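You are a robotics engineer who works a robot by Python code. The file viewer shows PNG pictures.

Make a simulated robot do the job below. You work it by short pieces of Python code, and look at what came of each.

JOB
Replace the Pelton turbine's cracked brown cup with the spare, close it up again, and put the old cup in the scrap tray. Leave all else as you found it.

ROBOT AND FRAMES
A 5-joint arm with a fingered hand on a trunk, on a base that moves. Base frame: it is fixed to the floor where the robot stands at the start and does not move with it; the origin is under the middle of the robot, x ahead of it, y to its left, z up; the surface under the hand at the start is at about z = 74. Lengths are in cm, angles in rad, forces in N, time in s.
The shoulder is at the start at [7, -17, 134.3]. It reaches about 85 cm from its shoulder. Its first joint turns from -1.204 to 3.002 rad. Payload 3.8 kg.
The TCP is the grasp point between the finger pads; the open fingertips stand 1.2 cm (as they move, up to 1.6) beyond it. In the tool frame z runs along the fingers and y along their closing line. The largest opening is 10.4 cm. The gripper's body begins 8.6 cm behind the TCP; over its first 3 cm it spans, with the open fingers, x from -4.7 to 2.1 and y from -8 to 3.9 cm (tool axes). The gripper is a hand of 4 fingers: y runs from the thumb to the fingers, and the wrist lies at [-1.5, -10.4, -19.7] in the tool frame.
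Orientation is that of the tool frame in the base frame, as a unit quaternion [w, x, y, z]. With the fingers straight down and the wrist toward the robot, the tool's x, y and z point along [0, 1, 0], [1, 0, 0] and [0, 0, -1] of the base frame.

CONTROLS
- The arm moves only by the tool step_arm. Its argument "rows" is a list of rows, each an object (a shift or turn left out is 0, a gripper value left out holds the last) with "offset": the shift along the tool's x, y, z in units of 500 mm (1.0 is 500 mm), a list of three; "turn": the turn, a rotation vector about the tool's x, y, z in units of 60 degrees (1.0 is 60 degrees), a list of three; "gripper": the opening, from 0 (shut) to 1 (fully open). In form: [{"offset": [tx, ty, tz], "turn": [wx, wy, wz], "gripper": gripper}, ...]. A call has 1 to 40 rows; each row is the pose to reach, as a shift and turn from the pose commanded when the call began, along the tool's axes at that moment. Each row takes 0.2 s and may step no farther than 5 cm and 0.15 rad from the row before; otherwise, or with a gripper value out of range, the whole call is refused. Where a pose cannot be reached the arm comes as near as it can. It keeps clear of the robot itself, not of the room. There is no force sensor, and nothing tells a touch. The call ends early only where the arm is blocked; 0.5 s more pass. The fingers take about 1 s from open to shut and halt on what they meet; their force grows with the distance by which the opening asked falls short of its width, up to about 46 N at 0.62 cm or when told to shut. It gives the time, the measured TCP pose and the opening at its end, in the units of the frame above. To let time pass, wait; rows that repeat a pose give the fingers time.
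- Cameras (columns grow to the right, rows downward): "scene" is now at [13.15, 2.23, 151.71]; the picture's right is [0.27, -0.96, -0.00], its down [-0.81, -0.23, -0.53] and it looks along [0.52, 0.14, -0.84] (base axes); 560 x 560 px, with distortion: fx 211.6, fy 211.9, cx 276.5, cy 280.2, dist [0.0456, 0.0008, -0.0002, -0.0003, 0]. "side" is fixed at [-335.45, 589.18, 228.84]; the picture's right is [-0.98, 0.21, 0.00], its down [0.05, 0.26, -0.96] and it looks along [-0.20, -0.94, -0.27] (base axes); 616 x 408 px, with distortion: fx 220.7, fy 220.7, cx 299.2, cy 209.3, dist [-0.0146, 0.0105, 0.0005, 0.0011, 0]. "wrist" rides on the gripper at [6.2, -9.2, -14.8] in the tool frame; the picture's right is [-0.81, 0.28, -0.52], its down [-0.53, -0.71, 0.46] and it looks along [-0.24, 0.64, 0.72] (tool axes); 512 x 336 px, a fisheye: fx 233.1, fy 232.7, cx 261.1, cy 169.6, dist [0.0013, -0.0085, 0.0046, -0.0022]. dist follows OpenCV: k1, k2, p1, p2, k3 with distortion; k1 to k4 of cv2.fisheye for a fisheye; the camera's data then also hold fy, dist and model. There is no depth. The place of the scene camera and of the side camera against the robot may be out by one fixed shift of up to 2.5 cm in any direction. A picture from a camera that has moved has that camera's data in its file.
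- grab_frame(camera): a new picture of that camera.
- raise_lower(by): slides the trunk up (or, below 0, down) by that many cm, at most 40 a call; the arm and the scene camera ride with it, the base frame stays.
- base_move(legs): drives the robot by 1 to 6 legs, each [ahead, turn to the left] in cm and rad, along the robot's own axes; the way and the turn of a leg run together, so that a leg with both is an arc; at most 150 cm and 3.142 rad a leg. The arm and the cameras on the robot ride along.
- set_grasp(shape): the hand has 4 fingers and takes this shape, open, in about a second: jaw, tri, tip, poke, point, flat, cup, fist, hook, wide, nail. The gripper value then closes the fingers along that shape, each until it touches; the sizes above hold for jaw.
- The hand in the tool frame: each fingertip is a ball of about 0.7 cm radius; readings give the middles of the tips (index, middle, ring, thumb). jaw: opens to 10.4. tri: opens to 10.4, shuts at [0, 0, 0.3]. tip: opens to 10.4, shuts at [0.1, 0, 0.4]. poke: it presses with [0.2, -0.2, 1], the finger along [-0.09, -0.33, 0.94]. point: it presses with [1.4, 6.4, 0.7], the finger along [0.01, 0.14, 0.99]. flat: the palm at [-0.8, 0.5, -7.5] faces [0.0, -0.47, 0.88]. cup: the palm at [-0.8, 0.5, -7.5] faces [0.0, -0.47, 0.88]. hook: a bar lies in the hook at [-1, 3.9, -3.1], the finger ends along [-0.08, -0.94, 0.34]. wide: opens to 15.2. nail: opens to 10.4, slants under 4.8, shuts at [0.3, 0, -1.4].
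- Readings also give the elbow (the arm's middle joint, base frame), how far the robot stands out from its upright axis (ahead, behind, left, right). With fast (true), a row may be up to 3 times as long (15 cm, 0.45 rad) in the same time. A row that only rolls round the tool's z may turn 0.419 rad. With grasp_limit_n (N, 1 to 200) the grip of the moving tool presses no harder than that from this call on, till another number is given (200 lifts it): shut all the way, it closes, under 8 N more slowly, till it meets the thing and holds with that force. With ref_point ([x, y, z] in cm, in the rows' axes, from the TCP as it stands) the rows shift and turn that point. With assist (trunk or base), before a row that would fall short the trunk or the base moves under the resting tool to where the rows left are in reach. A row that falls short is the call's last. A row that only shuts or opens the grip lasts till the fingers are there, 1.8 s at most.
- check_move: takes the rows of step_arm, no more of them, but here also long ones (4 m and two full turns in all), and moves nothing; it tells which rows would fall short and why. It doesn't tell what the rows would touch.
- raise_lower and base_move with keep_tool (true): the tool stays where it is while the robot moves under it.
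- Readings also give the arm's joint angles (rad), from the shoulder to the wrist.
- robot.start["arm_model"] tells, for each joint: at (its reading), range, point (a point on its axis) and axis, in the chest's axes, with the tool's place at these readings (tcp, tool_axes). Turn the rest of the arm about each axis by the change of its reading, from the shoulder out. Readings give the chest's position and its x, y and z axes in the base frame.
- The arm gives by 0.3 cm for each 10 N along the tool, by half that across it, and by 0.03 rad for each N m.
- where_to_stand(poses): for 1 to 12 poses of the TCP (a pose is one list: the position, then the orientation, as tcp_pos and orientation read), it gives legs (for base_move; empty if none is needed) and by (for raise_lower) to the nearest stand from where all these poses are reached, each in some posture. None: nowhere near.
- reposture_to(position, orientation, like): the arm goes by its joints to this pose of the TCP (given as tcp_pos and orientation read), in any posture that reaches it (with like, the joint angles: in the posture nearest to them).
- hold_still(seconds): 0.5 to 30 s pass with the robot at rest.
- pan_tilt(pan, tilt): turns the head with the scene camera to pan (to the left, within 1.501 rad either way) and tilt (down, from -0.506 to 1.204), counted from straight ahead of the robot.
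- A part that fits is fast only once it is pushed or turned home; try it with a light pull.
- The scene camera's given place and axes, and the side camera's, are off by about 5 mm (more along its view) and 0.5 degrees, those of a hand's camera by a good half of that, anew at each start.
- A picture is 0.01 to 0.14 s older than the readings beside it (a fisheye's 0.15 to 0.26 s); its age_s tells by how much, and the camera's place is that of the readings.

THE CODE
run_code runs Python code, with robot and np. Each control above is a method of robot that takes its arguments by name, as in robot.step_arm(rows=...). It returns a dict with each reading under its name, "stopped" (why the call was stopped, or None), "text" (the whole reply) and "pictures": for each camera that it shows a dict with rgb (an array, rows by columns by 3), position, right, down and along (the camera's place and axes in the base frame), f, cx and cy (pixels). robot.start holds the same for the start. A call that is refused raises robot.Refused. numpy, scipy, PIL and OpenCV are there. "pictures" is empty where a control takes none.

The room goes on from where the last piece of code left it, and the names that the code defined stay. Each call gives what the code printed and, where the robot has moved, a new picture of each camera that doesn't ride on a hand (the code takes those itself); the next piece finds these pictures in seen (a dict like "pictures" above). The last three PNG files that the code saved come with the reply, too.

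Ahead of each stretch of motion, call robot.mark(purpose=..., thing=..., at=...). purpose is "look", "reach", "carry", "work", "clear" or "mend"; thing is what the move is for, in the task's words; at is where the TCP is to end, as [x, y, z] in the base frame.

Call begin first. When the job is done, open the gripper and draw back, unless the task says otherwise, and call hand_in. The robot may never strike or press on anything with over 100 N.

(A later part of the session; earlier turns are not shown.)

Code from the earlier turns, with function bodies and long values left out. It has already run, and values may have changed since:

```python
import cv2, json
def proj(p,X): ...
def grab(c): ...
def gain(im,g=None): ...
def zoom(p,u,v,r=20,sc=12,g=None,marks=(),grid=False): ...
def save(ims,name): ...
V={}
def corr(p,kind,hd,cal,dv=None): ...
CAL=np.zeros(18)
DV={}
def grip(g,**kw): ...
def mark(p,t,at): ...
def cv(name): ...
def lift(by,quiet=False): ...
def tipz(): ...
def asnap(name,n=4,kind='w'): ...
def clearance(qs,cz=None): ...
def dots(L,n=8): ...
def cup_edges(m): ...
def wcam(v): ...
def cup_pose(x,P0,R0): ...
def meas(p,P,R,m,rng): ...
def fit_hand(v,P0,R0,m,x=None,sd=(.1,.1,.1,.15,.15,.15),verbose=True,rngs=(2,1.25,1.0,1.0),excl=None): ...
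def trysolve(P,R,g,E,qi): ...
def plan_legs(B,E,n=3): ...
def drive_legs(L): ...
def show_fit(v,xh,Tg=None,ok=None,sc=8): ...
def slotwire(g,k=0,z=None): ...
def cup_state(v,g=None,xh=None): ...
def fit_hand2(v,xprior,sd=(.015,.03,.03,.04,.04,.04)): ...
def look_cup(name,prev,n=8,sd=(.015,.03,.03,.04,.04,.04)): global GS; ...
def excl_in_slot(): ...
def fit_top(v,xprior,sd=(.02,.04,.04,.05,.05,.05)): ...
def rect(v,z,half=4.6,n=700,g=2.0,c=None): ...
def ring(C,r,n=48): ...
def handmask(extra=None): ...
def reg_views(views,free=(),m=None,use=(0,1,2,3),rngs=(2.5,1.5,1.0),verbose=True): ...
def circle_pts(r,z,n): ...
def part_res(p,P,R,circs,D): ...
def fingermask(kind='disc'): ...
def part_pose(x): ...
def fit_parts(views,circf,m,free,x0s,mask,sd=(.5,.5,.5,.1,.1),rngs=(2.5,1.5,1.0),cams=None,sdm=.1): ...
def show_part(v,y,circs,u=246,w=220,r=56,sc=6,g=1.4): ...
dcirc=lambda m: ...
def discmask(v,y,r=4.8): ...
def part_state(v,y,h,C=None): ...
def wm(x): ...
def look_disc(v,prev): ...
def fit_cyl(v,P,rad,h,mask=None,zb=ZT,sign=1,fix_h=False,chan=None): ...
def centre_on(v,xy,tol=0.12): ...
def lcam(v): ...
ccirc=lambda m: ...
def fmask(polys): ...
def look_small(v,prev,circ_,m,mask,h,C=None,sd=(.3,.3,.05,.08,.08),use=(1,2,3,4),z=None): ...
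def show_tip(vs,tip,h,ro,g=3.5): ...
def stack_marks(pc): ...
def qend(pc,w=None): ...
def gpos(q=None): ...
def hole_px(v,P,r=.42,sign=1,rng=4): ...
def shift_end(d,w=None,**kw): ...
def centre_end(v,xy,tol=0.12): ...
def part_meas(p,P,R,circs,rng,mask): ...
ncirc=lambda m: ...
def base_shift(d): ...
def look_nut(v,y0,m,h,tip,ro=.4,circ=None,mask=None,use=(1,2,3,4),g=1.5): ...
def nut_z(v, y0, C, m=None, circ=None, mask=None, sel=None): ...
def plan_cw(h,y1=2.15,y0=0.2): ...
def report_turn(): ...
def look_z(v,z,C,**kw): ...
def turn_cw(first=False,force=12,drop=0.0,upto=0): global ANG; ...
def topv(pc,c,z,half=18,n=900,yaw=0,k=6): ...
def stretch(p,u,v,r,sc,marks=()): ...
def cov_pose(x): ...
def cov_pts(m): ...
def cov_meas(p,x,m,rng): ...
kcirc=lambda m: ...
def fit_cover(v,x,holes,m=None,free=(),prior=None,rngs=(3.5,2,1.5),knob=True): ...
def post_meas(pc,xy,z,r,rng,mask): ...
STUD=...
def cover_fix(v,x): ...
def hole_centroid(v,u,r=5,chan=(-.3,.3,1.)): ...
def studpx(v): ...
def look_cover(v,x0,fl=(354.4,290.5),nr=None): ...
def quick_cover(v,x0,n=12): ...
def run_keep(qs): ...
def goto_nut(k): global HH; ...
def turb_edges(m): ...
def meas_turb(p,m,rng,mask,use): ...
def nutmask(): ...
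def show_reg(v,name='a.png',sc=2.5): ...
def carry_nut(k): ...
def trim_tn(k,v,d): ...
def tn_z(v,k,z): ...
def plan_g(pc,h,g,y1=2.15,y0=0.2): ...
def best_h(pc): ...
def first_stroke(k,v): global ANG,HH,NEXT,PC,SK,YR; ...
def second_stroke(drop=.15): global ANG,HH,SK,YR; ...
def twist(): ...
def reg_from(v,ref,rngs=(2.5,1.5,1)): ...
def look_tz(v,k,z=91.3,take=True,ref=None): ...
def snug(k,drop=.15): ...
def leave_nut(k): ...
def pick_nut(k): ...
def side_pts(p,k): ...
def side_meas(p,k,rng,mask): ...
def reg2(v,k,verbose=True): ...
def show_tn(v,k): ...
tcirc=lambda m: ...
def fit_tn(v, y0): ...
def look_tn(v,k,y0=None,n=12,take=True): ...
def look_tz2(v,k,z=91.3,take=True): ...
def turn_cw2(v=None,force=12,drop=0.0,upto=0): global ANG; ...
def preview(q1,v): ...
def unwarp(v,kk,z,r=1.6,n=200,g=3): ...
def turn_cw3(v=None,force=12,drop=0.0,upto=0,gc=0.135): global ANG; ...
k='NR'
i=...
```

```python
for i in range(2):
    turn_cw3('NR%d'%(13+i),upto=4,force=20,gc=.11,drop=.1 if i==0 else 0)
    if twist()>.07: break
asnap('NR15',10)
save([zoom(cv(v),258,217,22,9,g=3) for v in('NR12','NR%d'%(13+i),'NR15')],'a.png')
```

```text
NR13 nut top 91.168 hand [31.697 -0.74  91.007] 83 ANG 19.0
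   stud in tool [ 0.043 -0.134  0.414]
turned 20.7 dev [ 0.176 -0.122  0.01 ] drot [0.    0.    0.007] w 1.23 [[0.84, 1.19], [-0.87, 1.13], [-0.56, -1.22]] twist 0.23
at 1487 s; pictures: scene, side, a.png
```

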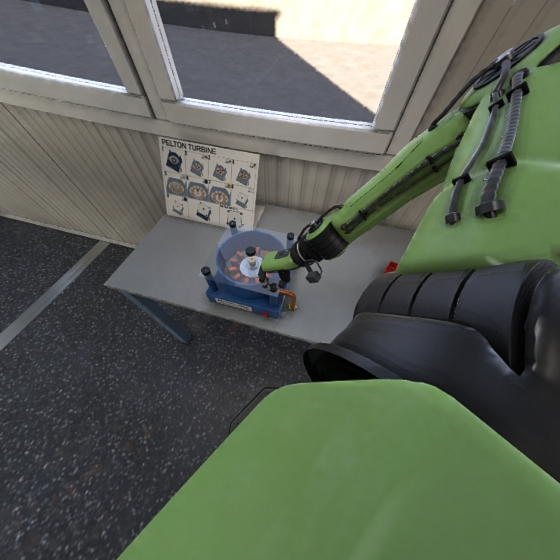

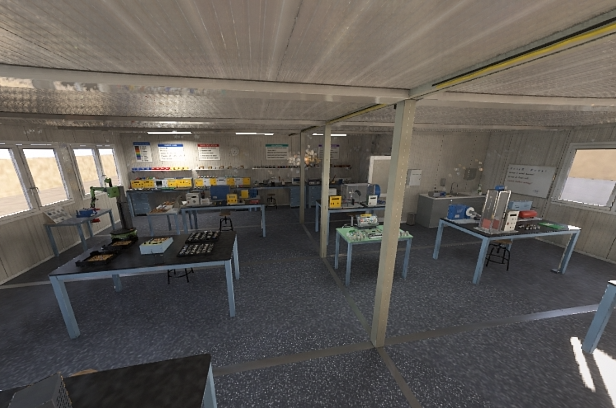

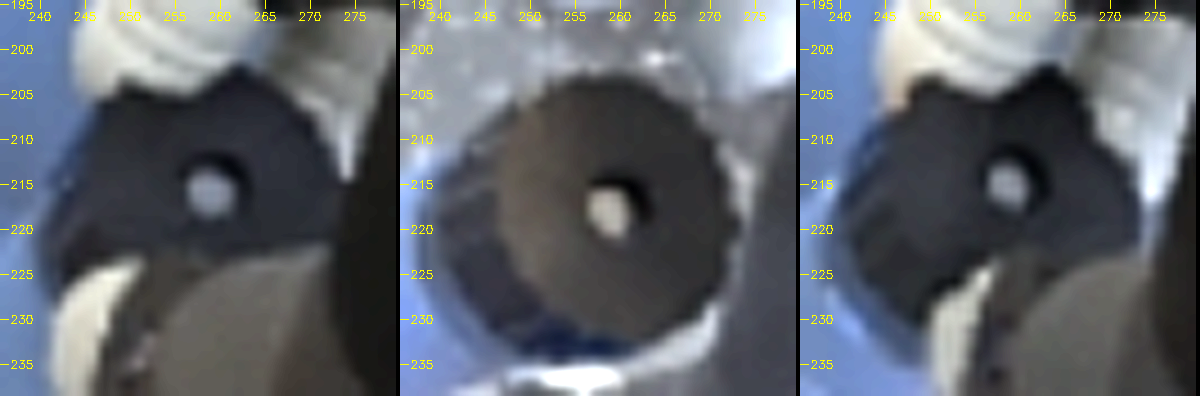

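```python
turn_cw3('NR16',force=24,upto=22,gc=0,drop=0)
look_tz2('NRs',k,91.1)
save([zoom(cv(v),258,217,22,9,g=3) for v in('NR13','NR16','NRs')],'a.png')
```

```text
NR16 nut top 91.098 hand [31.775 -0.78  91.033] 94 ANG 20.7
   stud in tool [ 0.007 -0.056  0.436]
turned 21.3 dev [-0.099 -0.1   -0.05 ] drot [-0.004  0.006  0.   ] w 1.15 [[0.79, 0.87], [-0.67, 1.23], [-0.52, -1.53]] twist 0.22
NRs nut top 91.171 hand [31.767 -0.897 91.012] 102 ANG 21.3
at 1493 s; pictures: scene, side, a.png
```

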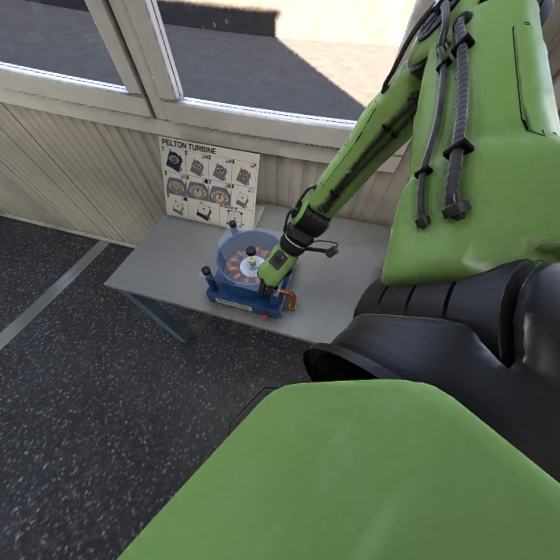

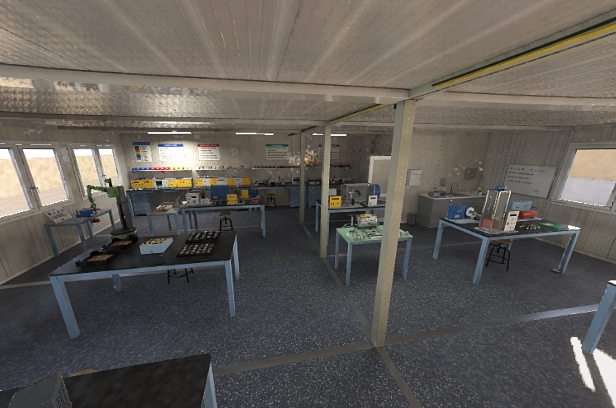

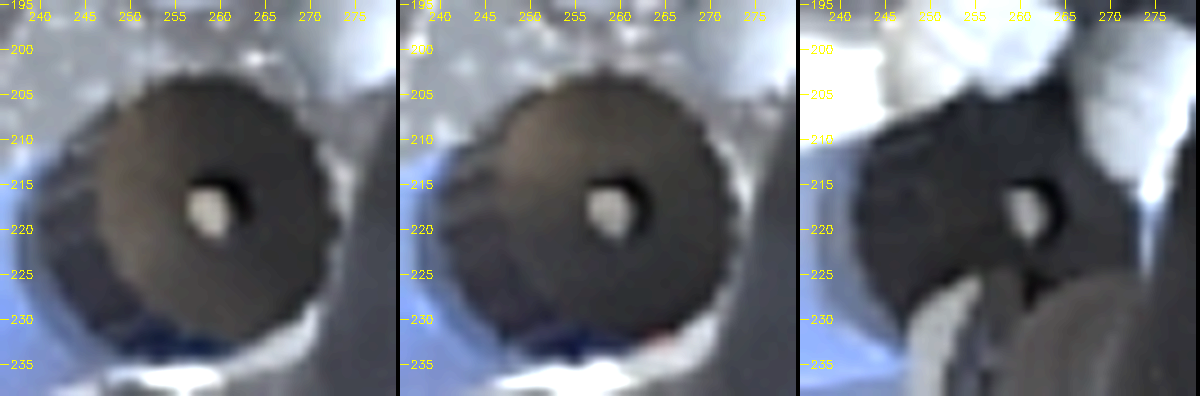

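```python
mark('clear','thumb nut',[STUD[k][0],STUD[k][1],108]);grip(0.45,quiet=True);lift(108-tipz())
p=asnap('END',12);ps=grab('scene') 
pc=cv('END')
im=cv2.resize(gain(pc['rgb'],1.3),None,fx=2.5,fy=2.5,interpolation=cv2.INTER_CUBIC);save([im],'a.png')
```

```text
lift t 1497.4 tcp [ 31.6   -1.05 107.96] w 4.69 dq [-0.    -0.001 -0.001  0.002  0.   ] drot [0.    0.003 0.001] chest [ -8.829 -16.717 145.05 ] [-8.81, -16.57, 144.91]
at 1497 s; pictures: scene, side, a.png
```

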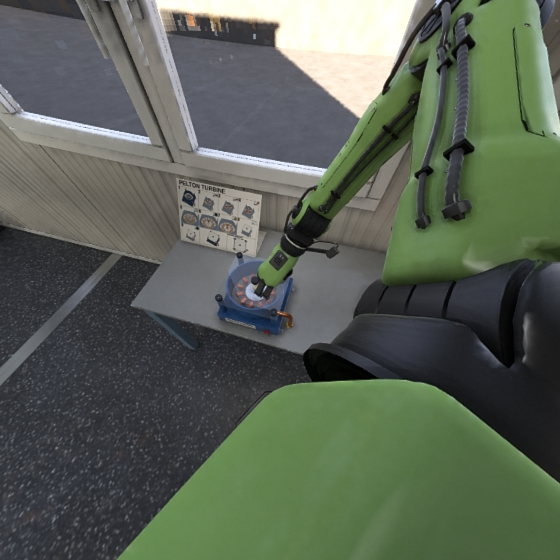

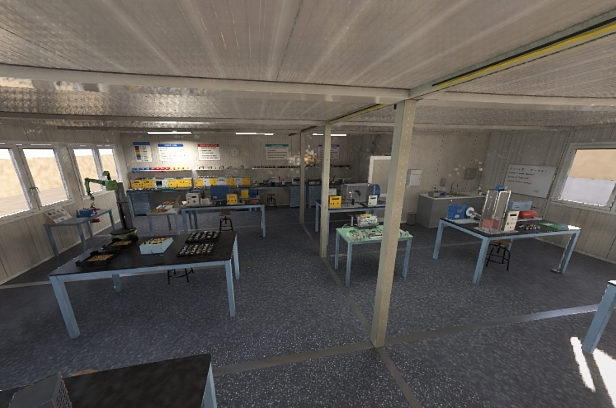

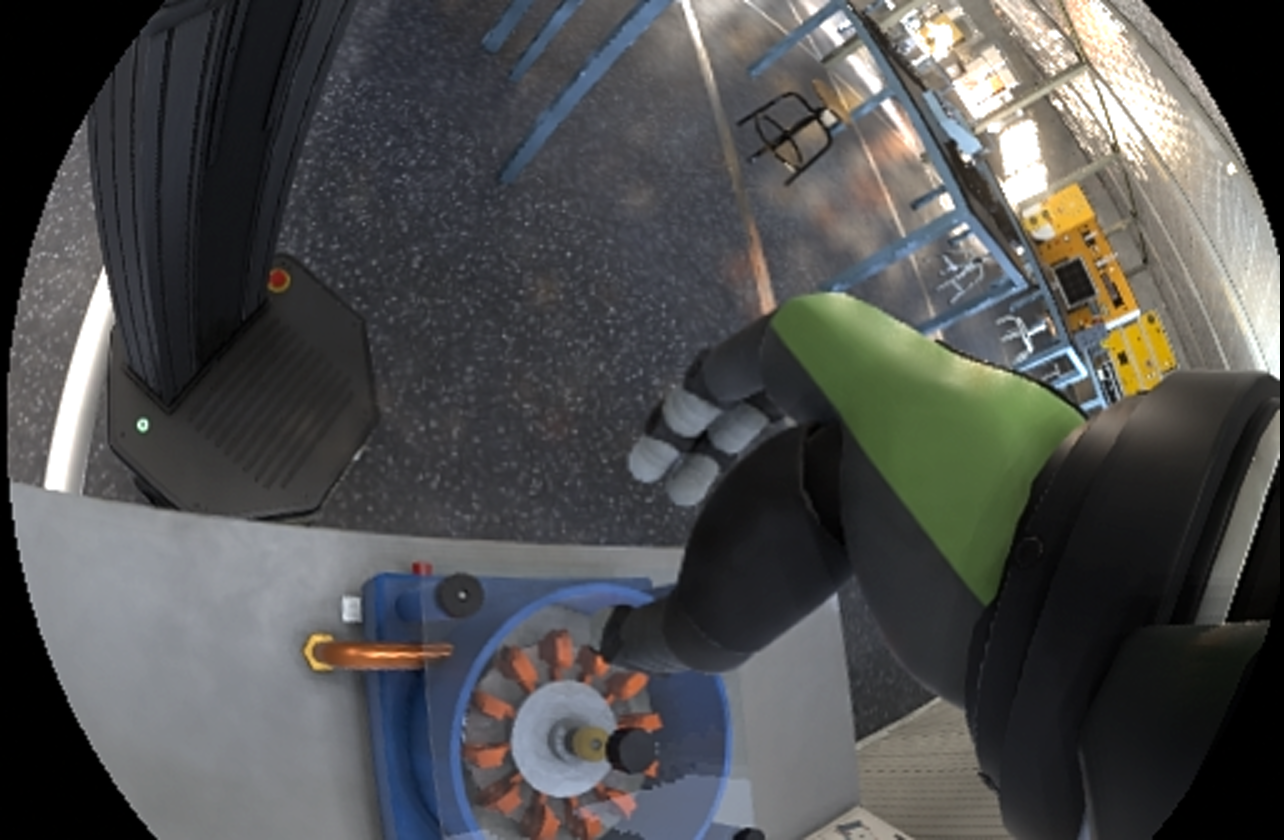

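```python
print(len(V),[v for v in V][:40])
import os,glob
print(sorted(glob.glob('*.png')))
best=[]
for v in V:
    try:
        pc=cv(v) if v in DV else corr(*V[v],CAL)
        P=np.array([[72,20,95],[72,45,95],[66,20,76],[66,45,76]],float);uv=proj(pc,P)
        h,w=pc['rgb'].shape[:2]
        if (uv[:,0]>0).all() and (uv[:,0]<w).all() and (uv[:,1]>0).all() and (uv[:,1]<h).all():
            best.append((cv2.contourArea(uv[[0,1,3,2]].astype(np.float32)),v))
    except Exception as e: pass
best.sort(reverse=True);print(best[:10])
ps=robot.grab_frame(camera='scene')['pictures']['scene']['rgb']
save([cv2.resize(ps[170:345,165:305],None,fx=5,fy=5,interpolation=cv2.INTER_CUBIC)],'b.png')
```

```text
316 ['S0', 'S1', 'W0', 'W1', 'W2', 'S2', 'W3', 'W4', 'W5', 'W6', 'W7', 'W8', 'W9', 'W10', 'N3a', 'N4b', 'N4a', 'N5b', 'N5a', 'N6b', 'N6a', 'N7b', 'N7a', 'N8b', 'N8a', 'N9b', 'N9a', 'N10b', 'N10a', 'N11b', 'N11a', 'N12b', 'N12a', 'N13b', 'N13a', 'N14b', 'N14a', 'N15b', 'N15c', 'N15d']
['a.png', 'b.png', 'c.png']
[(15107.383835620014, 'W9'), (15098.860384079278, 'FL11'), (15047.515003383276, 'FL2'), (15045.743136501289, 'N4a'), (15042.949579333887, 'FL23'), (15040.43159217108, 'N13a'), (15033.471359072952, 'N12a'), (14996.524836488068, 'N9a'), (14991.580480423523, 'FL6'), (14950.708490636665, 'N10a')]
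at 1497 s; pictures: b.png
```

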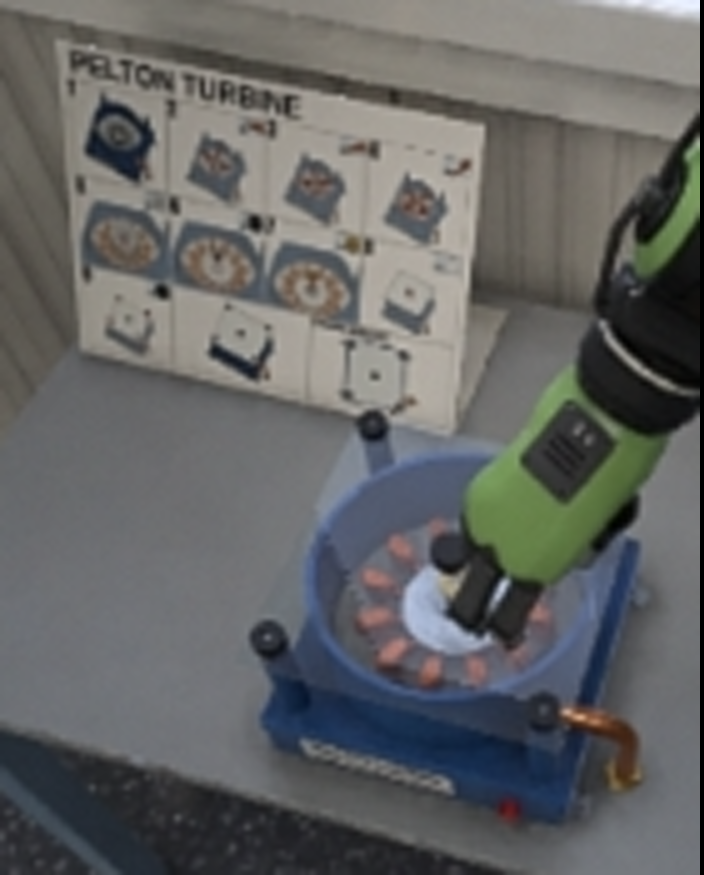

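```python
mark('clear','turbine',[21,-18,108]);grip(1.0,quiet=True);drive_legs([[-20,0]])
p=asnap('END2',10);pc=cv('END2')
save([cv2.resize(gain(pc['rgb'],1.3),None,fx=2.5,fy=2.5,interpolation=cv2.INTER_CUBIC)],'a.png')
ps=robot.grab_frame(camera='scene')['pictures']['scene']['rgb']
save([cv2.resize(ps[140:340,150:420],None,fx=4.5,fy=4.5,interpolation=cv2.INTER_CUBIC)],'b.png')
pt_=cv('FLa');save([cv2.resize(V['FLa'][0]['rgb'][250:336,0:190],None,fx=5,fy=5,interpolation=cv2.INTER_CUBIC)],'c.png')
```

```text
drive t 1504.7 tcp [ 20.92 -17.82 108.02] w 9.57 dq [0.002 0.001 0.    0.002 0.002] drot [-0.     0.001 -0.002] chest [-19.541 -33.406 145.11 ] [-19.54, -33.52, 144.97]
at 1506 s; pictures: scene, side, a.png, b.png, c.png
```

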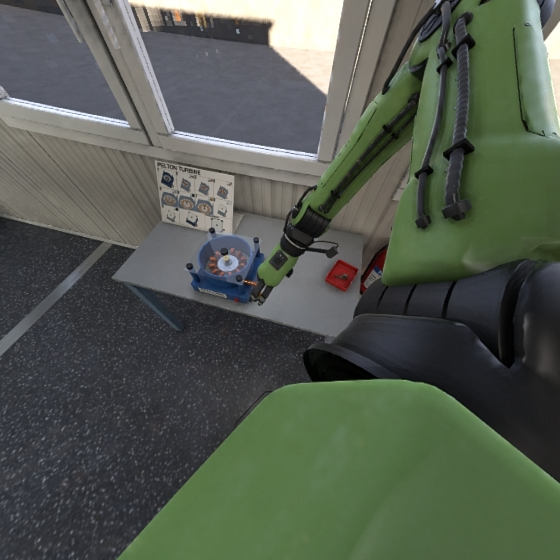

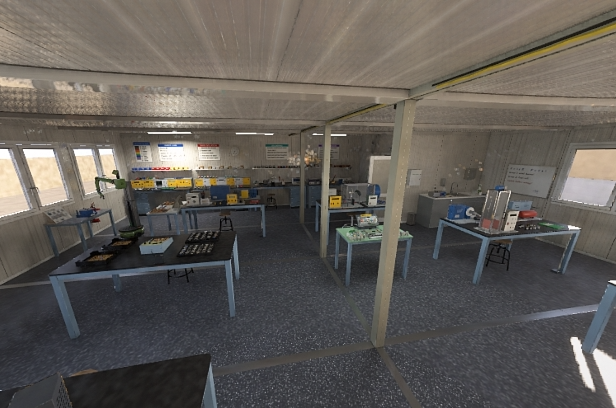

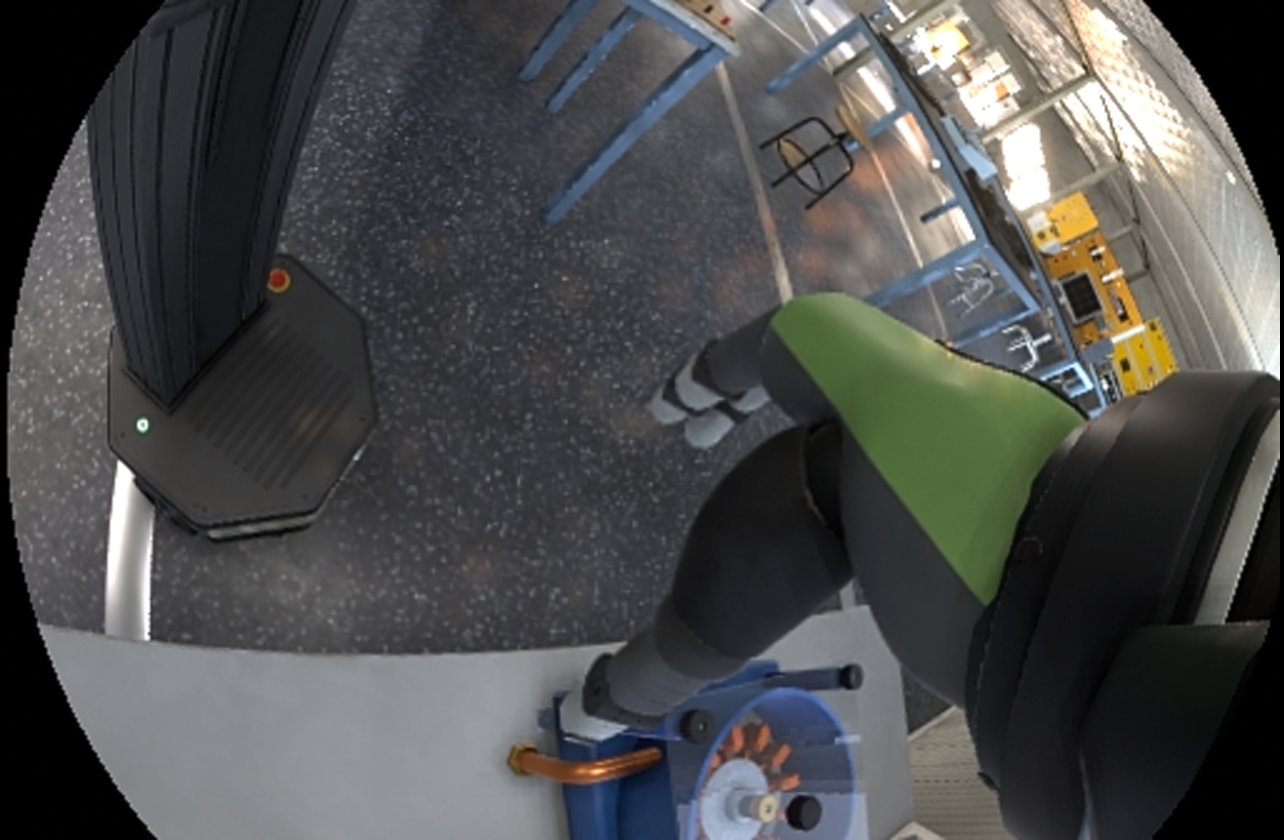

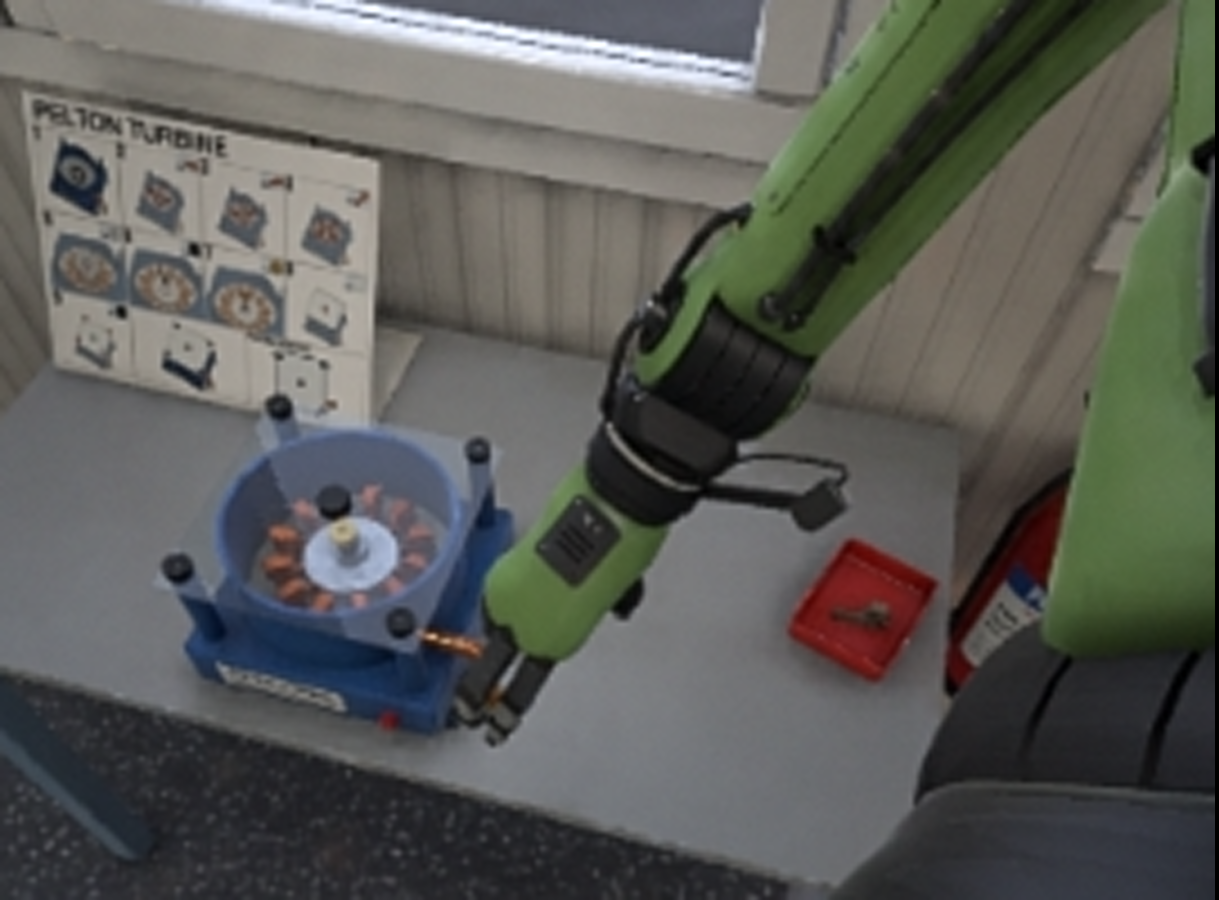

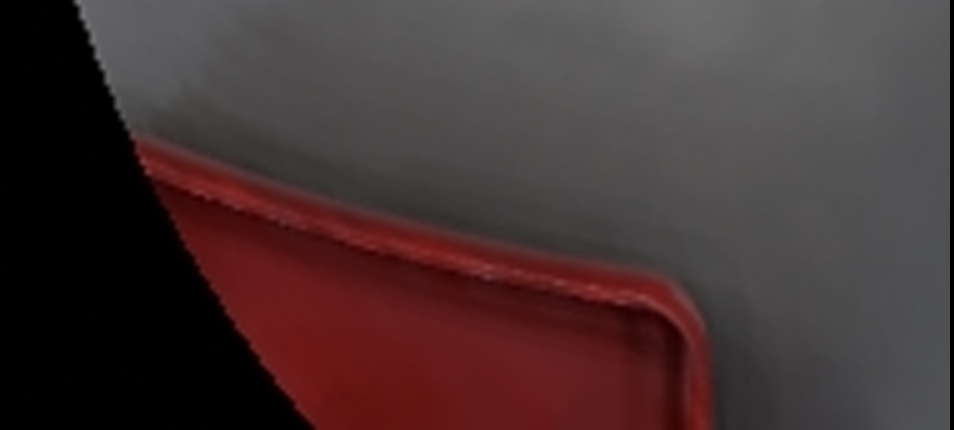

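Request:
hand_in()

```text
Handed in.
```

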